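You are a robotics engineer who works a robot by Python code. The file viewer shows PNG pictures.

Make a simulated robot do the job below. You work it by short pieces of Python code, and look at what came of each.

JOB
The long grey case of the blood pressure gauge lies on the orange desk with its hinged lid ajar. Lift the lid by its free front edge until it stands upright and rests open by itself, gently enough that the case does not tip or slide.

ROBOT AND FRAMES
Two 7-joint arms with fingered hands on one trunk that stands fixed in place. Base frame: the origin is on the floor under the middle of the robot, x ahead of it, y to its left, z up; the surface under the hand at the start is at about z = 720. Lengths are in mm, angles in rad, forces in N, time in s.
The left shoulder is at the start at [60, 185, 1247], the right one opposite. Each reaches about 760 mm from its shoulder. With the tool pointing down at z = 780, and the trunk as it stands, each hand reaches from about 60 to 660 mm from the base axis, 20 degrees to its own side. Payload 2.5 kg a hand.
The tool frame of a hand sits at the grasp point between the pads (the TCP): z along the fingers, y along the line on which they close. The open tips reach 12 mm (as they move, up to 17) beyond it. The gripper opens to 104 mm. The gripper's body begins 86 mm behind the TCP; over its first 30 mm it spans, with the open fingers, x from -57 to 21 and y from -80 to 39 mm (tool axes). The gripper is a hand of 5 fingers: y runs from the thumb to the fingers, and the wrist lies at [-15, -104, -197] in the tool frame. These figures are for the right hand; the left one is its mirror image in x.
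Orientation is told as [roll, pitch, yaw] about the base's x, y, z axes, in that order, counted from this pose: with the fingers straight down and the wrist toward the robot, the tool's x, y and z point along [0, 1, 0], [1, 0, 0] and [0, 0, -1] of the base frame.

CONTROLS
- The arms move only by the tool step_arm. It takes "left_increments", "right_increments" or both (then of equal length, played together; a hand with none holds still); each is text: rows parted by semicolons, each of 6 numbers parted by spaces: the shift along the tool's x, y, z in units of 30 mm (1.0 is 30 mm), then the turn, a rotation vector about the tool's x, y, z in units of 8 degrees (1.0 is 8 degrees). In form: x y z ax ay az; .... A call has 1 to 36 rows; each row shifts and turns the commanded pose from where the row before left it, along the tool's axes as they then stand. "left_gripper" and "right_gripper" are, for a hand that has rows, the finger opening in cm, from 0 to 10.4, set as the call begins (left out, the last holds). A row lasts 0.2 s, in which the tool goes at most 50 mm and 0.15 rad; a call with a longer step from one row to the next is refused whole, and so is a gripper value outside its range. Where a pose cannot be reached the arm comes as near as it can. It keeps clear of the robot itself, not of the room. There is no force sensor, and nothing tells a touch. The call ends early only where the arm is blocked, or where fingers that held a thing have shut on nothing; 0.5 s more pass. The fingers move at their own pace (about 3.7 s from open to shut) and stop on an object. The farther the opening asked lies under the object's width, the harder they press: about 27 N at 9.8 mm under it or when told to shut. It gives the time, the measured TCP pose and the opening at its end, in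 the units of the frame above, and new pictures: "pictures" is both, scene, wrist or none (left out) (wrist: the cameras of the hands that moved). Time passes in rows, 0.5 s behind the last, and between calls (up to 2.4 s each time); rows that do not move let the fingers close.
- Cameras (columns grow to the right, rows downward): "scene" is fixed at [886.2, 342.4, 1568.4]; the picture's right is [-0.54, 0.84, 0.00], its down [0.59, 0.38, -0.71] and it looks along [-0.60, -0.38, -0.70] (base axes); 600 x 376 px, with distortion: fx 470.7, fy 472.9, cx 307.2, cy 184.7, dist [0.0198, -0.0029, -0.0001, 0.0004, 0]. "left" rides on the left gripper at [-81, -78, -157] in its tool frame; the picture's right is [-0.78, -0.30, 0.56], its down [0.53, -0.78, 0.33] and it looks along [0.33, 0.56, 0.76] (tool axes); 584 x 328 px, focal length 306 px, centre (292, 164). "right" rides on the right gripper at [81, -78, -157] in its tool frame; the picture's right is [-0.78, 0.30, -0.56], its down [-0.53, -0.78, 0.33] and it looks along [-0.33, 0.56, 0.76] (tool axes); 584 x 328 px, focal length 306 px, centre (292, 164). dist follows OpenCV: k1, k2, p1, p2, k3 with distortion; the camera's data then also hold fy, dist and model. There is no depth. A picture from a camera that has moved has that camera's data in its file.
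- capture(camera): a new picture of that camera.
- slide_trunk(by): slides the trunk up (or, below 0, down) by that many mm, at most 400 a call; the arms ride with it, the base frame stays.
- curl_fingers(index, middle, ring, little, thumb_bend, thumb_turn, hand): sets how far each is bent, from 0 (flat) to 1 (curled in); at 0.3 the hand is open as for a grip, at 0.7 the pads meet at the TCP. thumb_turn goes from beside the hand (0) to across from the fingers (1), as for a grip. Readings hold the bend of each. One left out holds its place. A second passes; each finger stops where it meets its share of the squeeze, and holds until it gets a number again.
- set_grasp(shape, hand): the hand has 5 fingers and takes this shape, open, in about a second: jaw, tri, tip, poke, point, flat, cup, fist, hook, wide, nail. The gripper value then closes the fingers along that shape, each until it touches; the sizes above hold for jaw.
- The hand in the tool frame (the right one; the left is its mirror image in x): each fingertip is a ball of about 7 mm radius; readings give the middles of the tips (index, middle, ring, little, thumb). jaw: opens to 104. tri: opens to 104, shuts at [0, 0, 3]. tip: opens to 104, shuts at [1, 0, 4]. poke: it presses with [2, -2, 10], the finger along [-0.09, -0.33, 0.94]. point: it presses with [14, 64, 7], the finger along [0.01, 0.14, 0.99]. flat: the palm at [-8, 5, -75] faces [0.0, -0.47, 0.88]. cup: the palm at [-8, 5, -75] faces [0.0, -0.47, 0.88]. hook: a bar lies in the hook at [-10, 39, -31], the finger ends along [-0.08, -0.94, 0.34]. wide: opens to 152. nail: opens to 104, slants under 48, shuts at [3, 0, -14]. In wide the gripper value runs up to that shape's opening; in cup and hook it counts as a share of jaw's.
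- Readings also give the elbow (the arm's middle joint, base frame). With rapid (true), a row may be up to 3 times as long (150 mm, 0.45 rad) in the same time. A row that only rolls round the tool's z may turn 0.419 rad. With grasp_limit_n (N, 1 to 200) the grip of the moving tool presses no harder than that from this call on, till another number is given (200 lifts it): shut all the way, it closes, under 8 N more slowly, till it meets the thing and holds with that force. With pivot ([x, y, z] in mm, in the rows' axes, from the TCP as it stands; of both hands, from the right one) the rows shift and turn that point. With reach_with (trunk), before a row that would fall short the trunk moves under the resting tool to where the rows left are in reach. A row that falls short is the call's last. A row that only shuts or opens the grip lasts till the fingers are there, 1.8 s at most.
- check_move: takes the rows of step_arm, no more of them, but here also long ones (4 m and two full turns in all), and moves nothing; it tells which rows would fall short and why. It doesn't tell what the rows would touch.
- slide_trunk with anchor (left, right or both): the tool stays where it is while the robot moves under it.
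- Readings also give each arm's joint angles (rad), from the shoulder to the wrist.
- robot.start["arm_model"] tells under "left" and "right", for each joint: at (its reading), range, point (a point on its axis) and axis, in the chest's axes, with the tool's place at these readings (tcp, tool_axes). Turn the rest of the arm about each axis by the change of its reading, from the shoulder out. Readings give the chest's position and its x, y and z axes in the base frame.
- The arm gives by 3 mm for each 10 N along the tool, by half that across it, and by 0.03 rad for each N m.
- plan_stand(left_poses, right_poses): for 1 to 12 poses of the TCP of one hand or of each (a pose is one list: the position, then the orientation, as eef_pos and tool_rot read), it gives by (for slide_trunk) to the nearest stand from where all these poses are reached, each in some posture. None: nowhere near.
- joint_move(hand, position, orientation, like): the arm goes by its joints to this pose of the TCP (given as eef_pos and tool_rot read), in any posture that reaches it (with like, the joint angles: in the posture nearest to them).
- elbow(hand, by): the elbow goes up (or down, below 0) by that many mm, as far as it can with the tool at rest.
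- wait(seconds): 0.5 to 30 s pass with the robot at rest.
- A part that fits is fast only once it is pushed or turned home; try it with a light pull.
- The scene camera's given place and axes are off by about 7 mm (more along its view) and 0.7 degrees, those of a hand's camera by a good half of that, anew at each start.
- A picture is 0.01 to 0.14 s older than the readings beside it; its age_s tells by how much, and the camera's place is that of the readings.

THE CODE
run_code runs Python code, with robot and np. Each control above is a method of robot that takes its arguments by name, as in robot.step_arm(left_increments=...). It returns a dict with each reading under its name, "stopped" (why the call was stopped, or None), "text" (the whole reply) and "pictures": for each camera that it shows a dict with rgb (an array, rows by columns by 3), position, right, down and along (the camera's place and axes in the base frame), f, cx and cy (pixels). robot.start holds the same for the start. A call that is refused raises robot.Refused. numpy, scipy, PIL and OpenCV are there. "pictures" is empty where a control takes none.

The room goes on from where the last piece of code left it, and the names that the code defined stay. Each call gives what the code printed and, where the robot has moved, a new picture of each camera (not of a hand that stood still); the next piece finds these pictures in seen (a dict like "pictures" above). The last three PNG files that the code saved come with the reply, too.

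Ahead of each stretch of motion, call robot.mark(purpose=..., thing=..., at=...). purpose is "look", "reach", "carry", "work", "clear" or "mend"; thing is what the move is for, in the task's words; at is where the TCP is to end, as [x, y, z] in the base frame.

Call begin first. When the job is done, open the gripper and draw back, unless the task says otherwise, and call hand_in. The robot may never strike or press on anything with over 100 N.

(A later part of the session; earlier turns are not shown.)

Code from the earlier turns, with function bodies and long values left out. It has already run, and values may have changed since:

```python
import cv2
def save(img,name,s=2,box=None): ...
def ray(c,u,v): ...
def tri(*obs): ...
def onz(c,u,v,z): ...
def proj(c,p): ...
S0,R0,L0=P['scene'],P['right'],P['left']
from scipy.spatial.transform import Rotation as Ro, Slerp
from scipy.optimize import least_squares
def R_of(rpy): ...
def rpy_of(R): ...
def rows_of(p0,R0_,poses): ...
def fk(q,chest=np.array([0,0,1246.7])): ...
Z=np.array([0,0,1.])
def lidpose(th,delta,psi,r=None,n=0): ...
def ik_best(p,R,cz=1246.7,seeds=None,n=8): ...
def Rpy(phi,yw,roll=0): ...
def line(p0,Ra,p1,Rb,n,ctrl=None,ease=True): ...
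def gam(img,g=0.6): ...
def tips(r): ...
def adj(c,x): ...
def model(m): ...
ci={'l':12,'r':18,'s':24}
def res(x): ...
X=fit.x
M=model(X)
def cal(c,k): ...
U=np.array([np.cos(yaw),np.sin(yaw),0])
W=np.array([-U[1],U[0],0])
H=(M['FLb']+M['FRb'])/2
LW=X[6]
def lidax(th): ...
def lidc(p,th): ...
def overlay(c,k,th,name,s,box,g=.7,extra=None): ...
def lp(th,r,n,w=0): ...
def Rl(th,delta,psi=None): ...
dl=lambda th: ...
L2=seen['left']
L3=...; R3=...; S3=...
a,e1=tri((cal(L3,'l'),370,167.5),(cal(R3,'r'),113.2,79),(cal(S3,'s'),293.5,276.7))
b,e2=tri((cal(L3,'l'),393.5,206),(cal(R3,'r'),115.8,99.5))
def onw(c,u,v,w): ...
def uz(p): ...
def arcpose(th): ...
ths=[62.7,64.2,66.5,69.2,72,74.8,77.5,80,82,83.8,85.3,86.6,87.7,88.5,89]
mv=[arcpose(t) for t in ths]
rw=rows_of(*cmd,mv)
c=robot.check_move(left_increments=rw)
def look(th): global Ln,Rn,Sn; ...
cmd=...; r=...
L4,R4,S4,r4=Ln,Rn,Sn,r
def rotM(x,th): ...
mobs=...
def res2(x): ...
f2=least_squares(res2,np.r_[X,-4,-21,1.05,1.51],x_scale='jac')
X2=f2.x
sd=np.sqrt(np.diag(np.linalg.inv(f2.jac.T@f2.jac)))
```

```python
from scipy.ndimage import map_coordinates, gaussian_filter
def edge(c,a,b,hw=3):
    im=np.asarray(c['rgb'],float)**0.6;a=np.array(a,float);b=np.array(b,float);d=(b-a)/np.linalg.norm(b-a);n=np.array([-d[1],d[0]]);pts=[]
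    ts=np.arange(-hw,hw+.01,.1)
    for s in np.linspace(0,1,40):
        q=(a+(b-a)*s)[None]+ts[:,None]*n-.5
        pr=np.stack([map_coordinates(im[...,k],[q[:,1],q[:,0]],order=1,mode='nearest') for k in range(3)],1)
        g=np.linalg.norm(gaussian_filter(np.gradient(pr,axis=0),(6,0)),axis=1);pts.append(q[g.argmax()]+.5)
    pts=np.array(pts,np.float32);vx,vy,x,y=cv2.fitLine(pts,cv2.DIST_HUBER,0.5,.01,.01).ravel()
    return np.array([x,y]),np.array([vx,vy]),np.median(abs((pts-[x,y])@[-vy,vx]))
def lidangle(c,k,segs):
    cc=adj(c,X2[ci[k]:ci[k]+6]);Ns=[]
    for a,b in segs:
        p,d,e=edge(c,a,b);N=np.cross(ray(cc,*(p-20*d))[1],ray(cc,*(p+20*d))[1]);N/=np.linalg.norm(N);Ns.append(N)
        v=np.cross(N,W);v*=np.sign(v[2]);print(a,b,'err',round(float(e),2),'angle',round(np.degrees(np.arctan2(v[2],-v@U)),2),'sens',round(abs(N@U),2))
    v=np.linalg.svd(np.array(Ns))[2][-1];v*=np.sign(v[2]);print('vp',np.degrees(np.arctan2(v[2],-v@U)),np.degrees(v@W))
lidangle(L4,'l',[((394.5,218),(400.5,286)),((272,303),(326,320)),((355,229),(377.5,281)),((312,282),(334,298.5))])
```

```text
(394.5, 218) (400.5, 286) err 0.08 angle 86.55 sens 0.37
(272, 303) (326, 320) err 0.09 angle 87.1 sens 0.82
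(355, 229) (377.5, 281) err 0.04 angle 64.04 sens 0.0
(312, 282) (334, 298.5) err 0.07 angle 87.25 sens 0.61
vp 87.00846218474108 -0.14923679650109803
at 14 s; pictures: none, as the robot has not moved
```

```python
def about(pose,deg):
    Rr=Ro.from_rotvec(W*np.radians(deg)).as_matrix();return H+Rr@(pose[0]-H),Rr@pose[1]
mv=[about(cmd,a) for a in (.5,1.2,2,2.6,3.1,3.4)];rw=rows_of(*cmd,mv)
c=robot.check_move(left_increments=rw);print(c['text'])
if 'fall short' not in c['text']:
    robot.mark(purpose='work',thing='lid of the blood pressure gauge case',at=[float(x) for x in mv[-1][0]])
    r=robot.step_arm(left_increments=rw);print(r['text']);cmd=mv[-1]
    print(cmd[0],rpy_of(cmd[1]),lidc(tips(r),90));look(90)
```

```text
every row is in reach
left fingertips at the last pose, as now bent (base frame): [[681.0, 282.0, 1044.0], [669.0, 294.0, 1039.0], [658.0, 305.0, 1039.0], [645.0, 319.0, 1045.0], [647.0, 255.0, 1043.0]]
clock: 15.7
left_eef_pos: [661.3, 270.6, 1047.7]
left_tool_rot: [-0.291, -0.021, 0.806]
left_gripper_width: 26.9
left_shape: jaw
left_bend: [0.59, 0.59, 0.59, 0.6, 0.59, 1.0]
left_fingertips: [[-6.3, 22.1, 3.5], [11.0, 21.1, 4.0], [26.9, 21.2, -0.2], [42.9, 23.0, -11.7], [0.8, -22.6, 2.4]]
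left_joint angles: [1.058, 0.346, -0.389, 1.049, 0.171, -1.386, 1.005]
left_elbow: [292.3, 269.1, 1134.5]
right_eef_pos: [452.5, -55.7, 1255.6]
right_tool_rot: [0.0, 0.001, 0.0]
right_gripper_width: 103.6
right_shape: jaw
right_bend: [0.3, 0.3, 0.3, 0.3, 0.3, 0.97]
right_fingertips: [[6.1, 58.1, 2.5], [-10.7, 58.3, 4.3], [-28.3, 58.5, -0.7], [-43.0, 56.3, -19.1], [-0.4, -59.8, 1.8]]
right_joint angles: [1.773, 0.431, -1.028, 1.738, 1.206, -1.953, 1.126]
right_elbow: [303.3, -283.0, 1306.9]
left joints allow a turn about the tool's z of: [1.396, -0.524]
trunk travel left (down, up): [-642.0, 298.0]
chest position: [-0.5, 0.3, 1246.5]
chest axes: [[1.0, 0.0, 0.0002], [0.0, 1.0, 0.0002], [-0.0002, -0.0002, 1.0]]
[ 661.06   272.629 1045.43 ] [-0.296 -0.016  0.805] [[283.437  -6.485  44.606]
 [277.975   9.925  43.414]
 [277.439  26.361  43.218]
 [283.901  45.016  44.535]
 [281.516  -0.203  -0.189]]
at 16 s; pictures: scene, left, a.png, b.png, c.png
```

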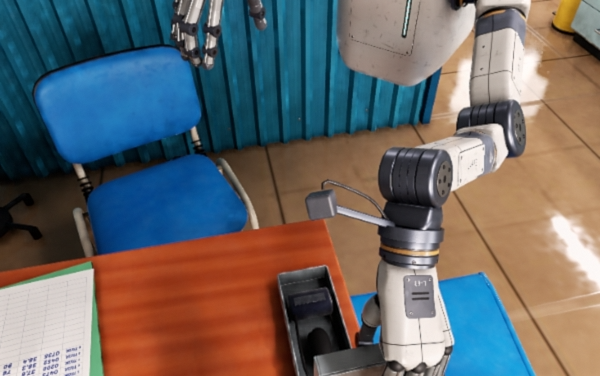

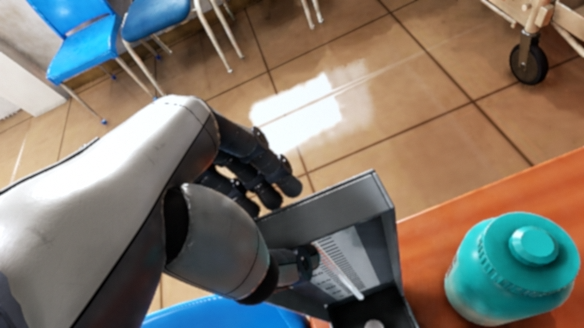

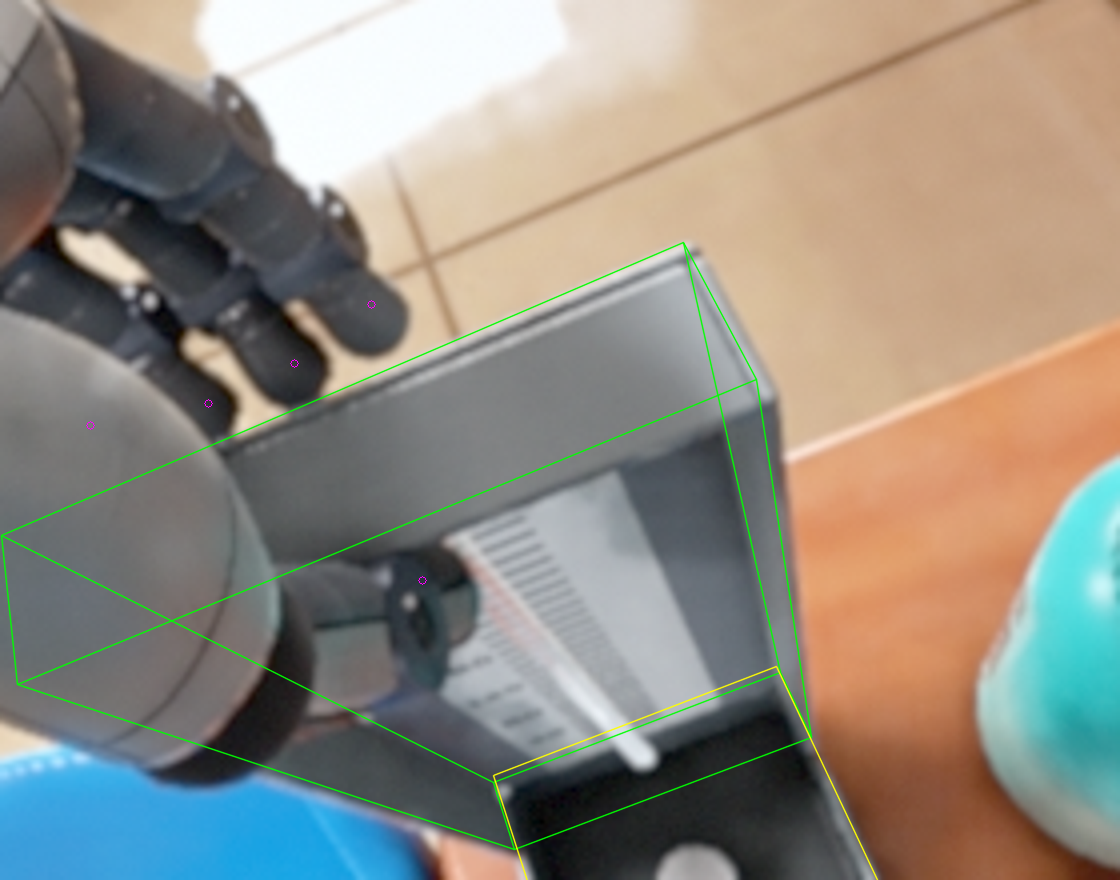

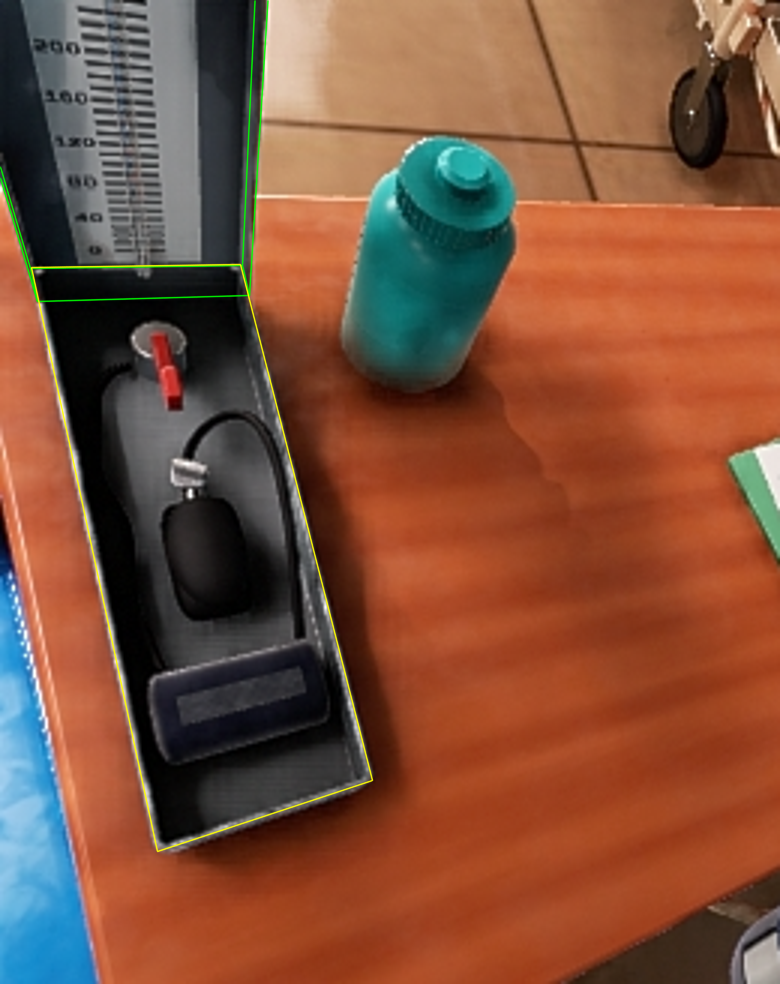

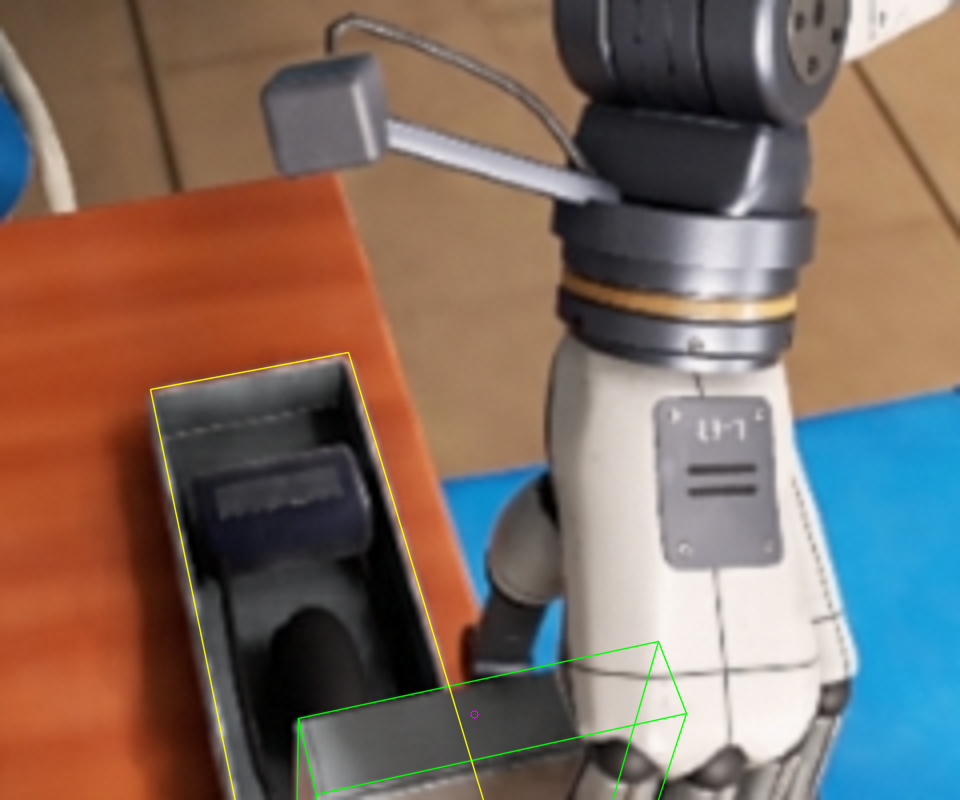

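```python
L5,R5,S5,r5=Ln,Rn,Sn,r
lidangle(L5,'l',[((395.5,220),(402,287)),((272,305),(326,321)),((356,230),(379,281)),((313,283),(335,299.5))])
def shift(a,b,box):
    x0,y0,x1,y1=box;g=lambda c:cv2.cvtColor(np.asarray(c['rgb']).astype(np.uint8),cv2.COLOR_RGB2GRAY).astype(np.float32)
    Wm=np.array([[1,0,x0],[0,1,y0]],np.float32)
    cc,Wm=cv2.findTransformECC(g(a)[y0:y1,x0:x1],g(b),Wm,cv2.MOTION_TRANSLATION);return round(cc,3),Wm[:,2]-[x0,y0]
print('scene case',shift(S4,S5,(272,260,335,320)),'desk',shift(S4,S5,(60,230,130,300)))
print('right case front',shift(R4,R5,(40,200,130,290)),'rear',shift(R4,R5,(30,100,90,165)),'bottle',shift(R4,R5,(110,45,175,130)))
print('right case front vs start',shift(R0,R5,(46,274,75,290)),shift(R0,R5,(108,252,130,270)),'bottle',shift(R0,R5,(110,45,175,130)))
print('lid corner in hand',shift(L4,L5,(350,160,400,215)),'thumb',shift(L4,L5,(275,255,312,290)),'index',shift(L4,L5,(250,140,300,190)))
```

```text
(395.5, 220) (402, 287) err 0.08 angle 89.59 sens 0.36
(272, 305) (326, 321) err 0.13 angle 90.19 sens 0.83
(356, 230) (379, 281) err 0.05 angle 99.99 sens 0.01
(313, 283) (335, 299.5) err 0.05 angle 90.34 sens 0.63
vp 90.09400609125304 -0.15770557532037432
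scene case (0.997, array([-0.029,  0.089])) desk (1.0, array([ 0.015, -0.024]))
right case front (0.993, array([ 0.016, -0.021])) rear (0.995, array([-0.032, -0.025])) bottle (0.991, array([-0.225, -0.   ]))
right case front vs start (0.975, array([-0.126, -0.026])) (0.48, array([-0.494, -0.086])) bottle (0.872, array([-1.369, -0.137]))
lid corner in hand (0.986, array([1.632, 2.03 ])) thumb (0.941, array([0.187, 1.215])) index (0.988, array([-0.169, -0.355]))
at 16 s; pictures: none, as the robot has not moved
```

```python
p,Rc=cmd
up=[(p+Z*h-U*b,Rc) for h,b in((0,0),(4,1),(14,2),(29,3),(46,4),(63,8),(78,18),(90,35),(99,57),(105,82),(109,106),(111,126),(112,140),(112,145))]
rw=rows_of(*cmd,up)
c=robot.check_move(left_increments=rw);print(c['text'])
if 'fall short' not in c['text']:
    robot.mark(purpose='clear',thing='lid of the blood pressure gauge case',at=[float(x) for x in up[-1][0]])
    r=robot.step_arm(left_increments='0 0 0 0 0 0',left_gripper=7.0);print(r['left_gripper_width'],lidc(tips(r),90))
    if lidc(tips(r),90)[4,2]<-14:
        r=robot.step_arm(left_increments=rows_of(*cmd,up[1:]));print(r['text']);cmd=up[-1]
    look(90)
```

```text
every row is in reach
left fingertips at the last pose, as now bent (base frame): [[579.0, 179.0, 1156.0], [567.0, 191.0, 1151.0], [555.0, 202.0, 1150.0], [543.0, 217.0, 1157.0], [544.0, 152.0, 1155.0]]
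71.2 [[281.272  -5.474  65.799]
 [276.237  10.661  65.804]
 [273.901  27.8    64.733]
 [283.774  44.751  65.209]
 [278.388  -1.342 -19.751]]
clock: 19.8
left_eef_pos: [558.8, 168.9, 1158.1]
left_tool_rot: [-0.292, -0.023, 0.808]
left_gripper_width: 71.2
left_shape: jaw
left_bend: [0.43, 0.43, 0.43, 0.43, 0.43, 0.99]
left_fingertips: [[-5.9, 42.3, 4.1], [11.0, 42.5, 4.3], [28.1, 41.7, 1.6], [42.8, 43.8, -13.4], [-0.1, -43.2, 3.5]]
left_joint angles: [1.169, 0.393, -0.602, 1.663, 0.346, -2.012, 1.325]
left_elbow: [302.4, 277.0, 1161.4]
right_eef_pos: [452.8, -55.8, 1255.3]
right_tool_rot: [0.0, 0.002, 0.0]
right_gripper_width: 103.6
right_shape: jaw
right_bend: [0.3, 0.3, 0.3, 0.3, 0.3, 0.97]
right_fingertips: [[6.1, 58.1, 2.5], [-10.7, 58.3, 4.3], [-28.3, 58.5, -0.7], [-43.0, 56.3, -19.1], [-0.4, -59.8, 1.8]]
right_joint angles: [1.773, 0.431, -1.028, 1.738, 1.206, -1.953, 1.126]
right_elbow: [303.3, -283.0, 1306.9]
left joints allow a turn about the tool's z of: [2.618, -1.396]
trunk travel left (down, up): [-642.0, 298.0]
chest position: [-0.3, 0.3, 1246.6]
chest axes: [[1.0, 0.0, 0.0], [0.0, 1.0, 0.0002], [0.0, -0.0002, 1.0]]
at 20 s; pictures: scene, left, a.png, b.png, c.png
```

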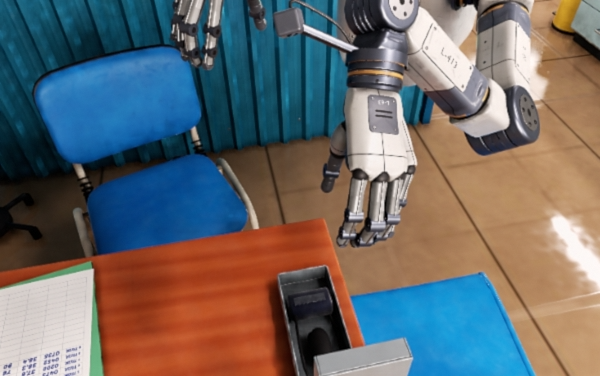

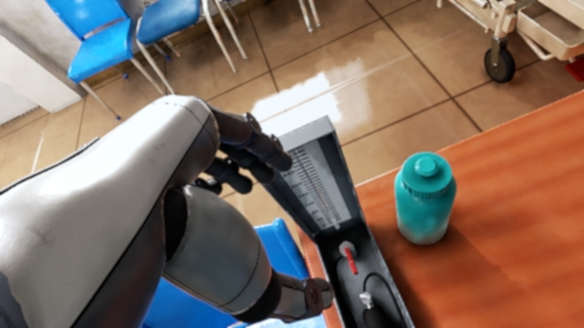

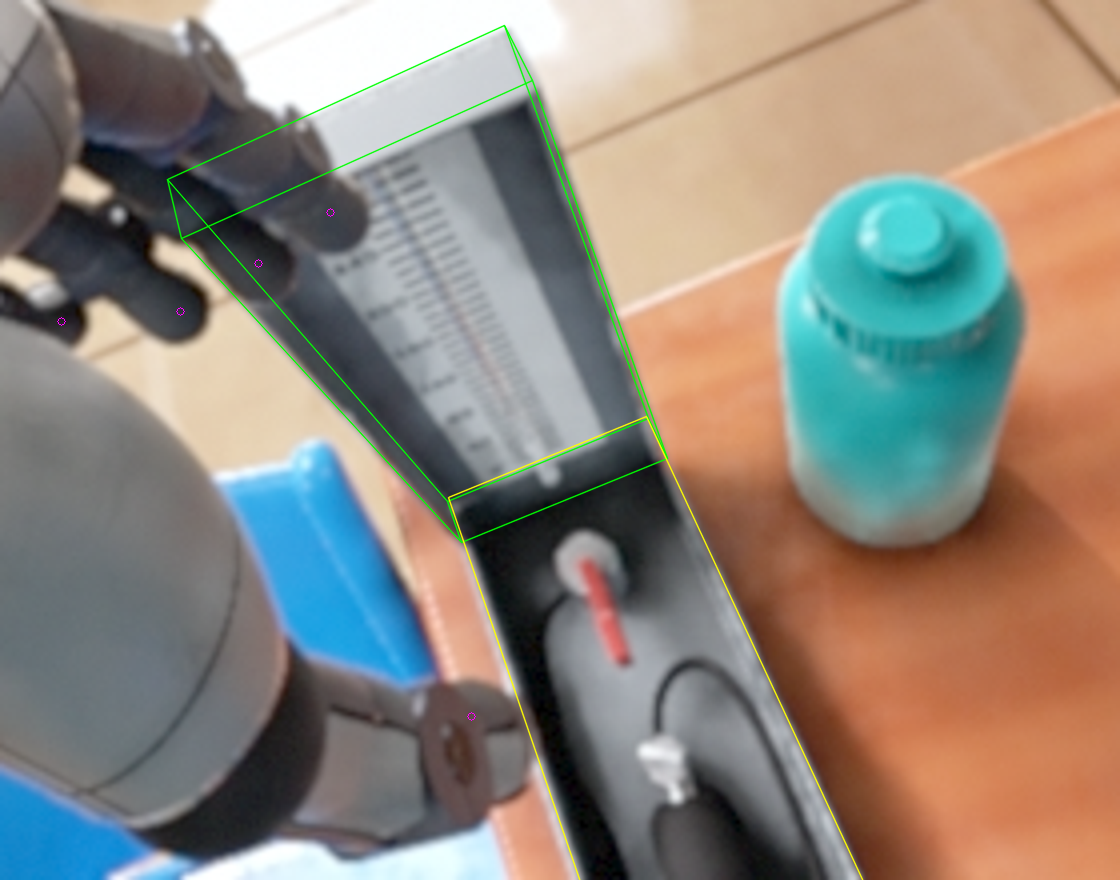

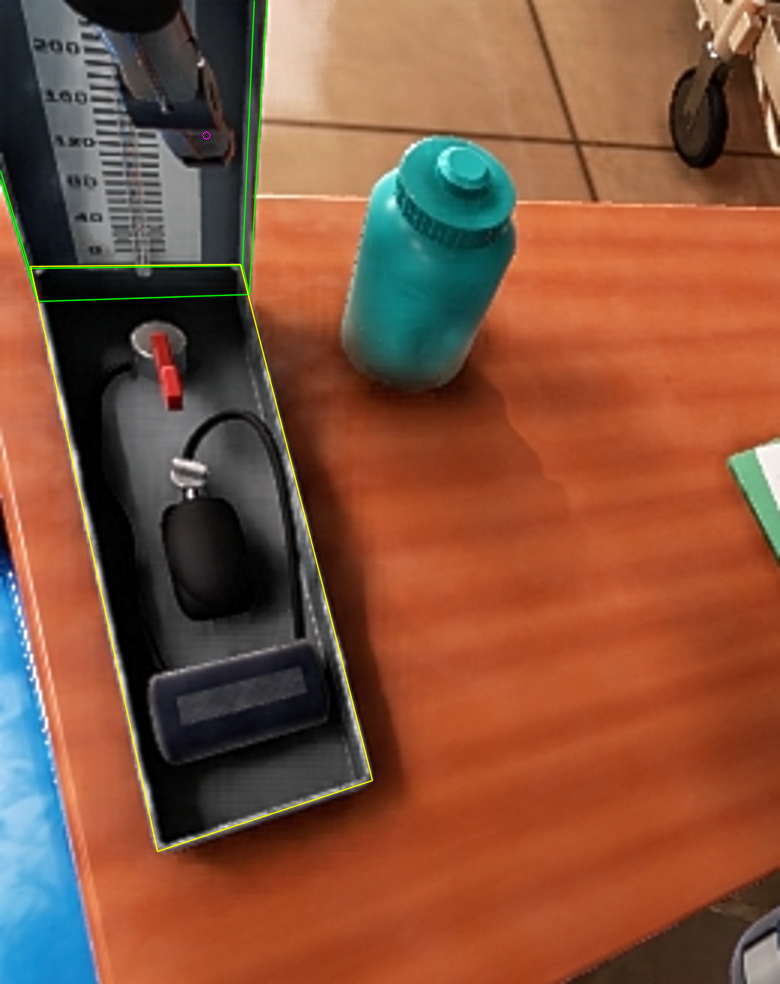

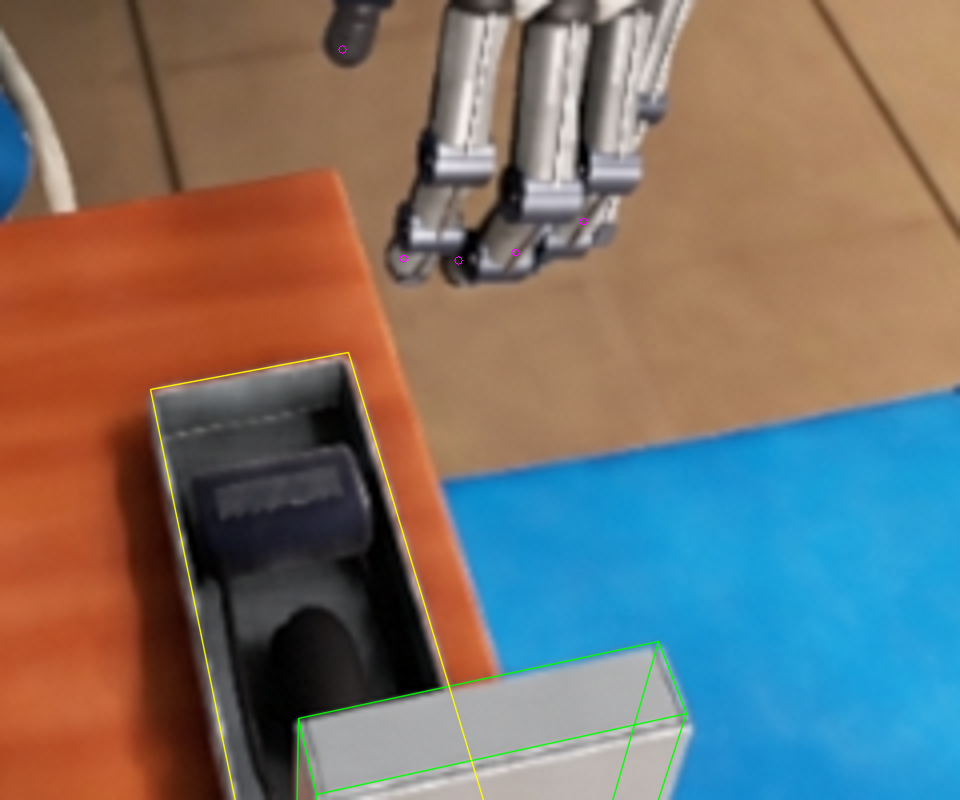

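```python
S6,R6,L6=Sn,Rn,Ln
robot.wait(seconds=2)
S7=robot.capture(camera='scene')['pictures']['scene'];R7=robot.capture(camera='right')['pictures']['right']
print('lid top drift',shift(S6,S7,(365,330,420,372)),'case',shift(S4,S7,(272,260,335,320)))
print('case vs start',shift(R0,R7,(46,274,75,290)),'bottle cap',shift(R0,R7,(134,42,176,82)))
save(np.hstack([R0['rgb'][30:310,:200],R7['rgb'][30:310,:200]]),'a.png',3)
```

```text
lid top drift (1.0, array([-0.023, -0.007])) case (0.994, array([0.035, 0.058]))
case vs start (0.99, array([ 0.024, -0.129])) bottle cap (0.92, array([-0.454, -0.023]))
at 22 s; pictures: scene, a.png
```

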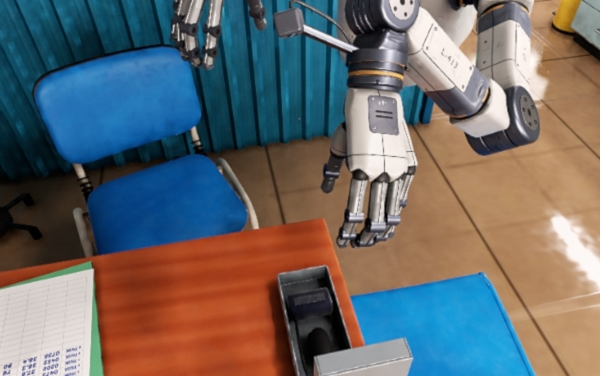

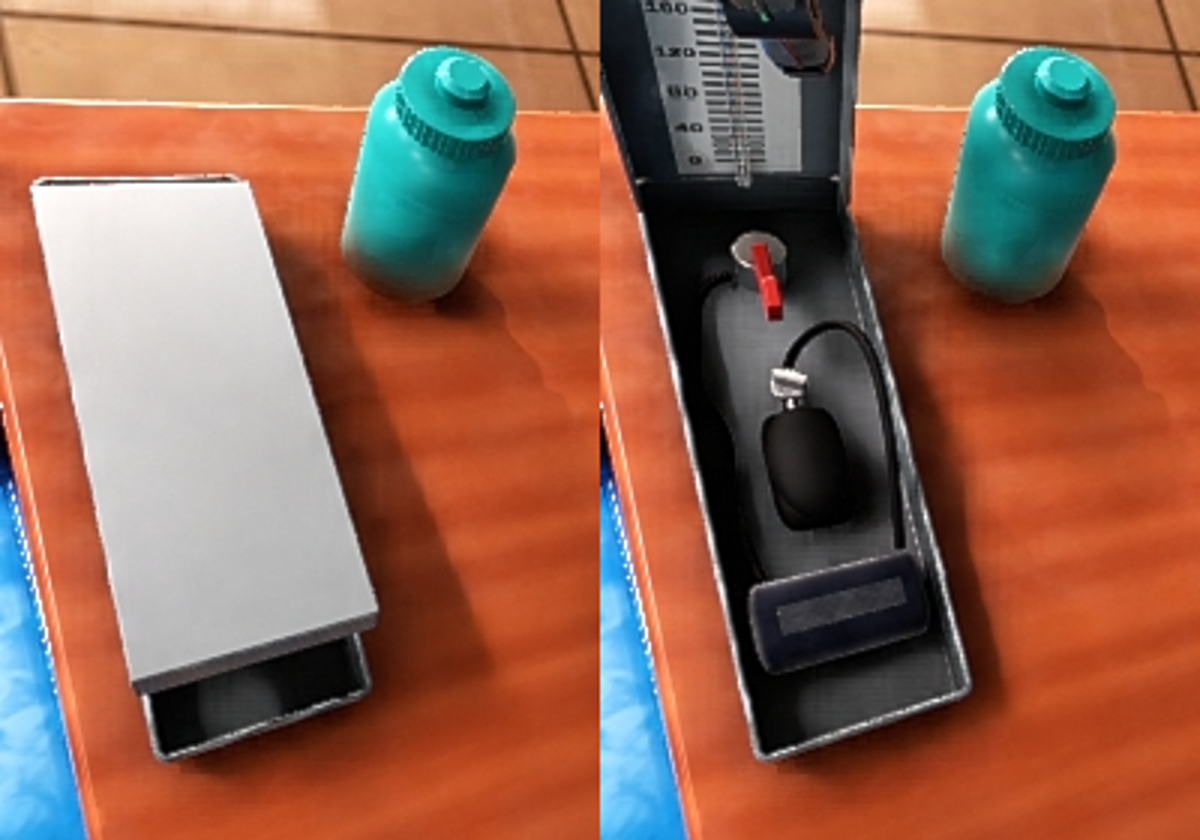

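Request:
hand_in()

```text
Handed in.
```

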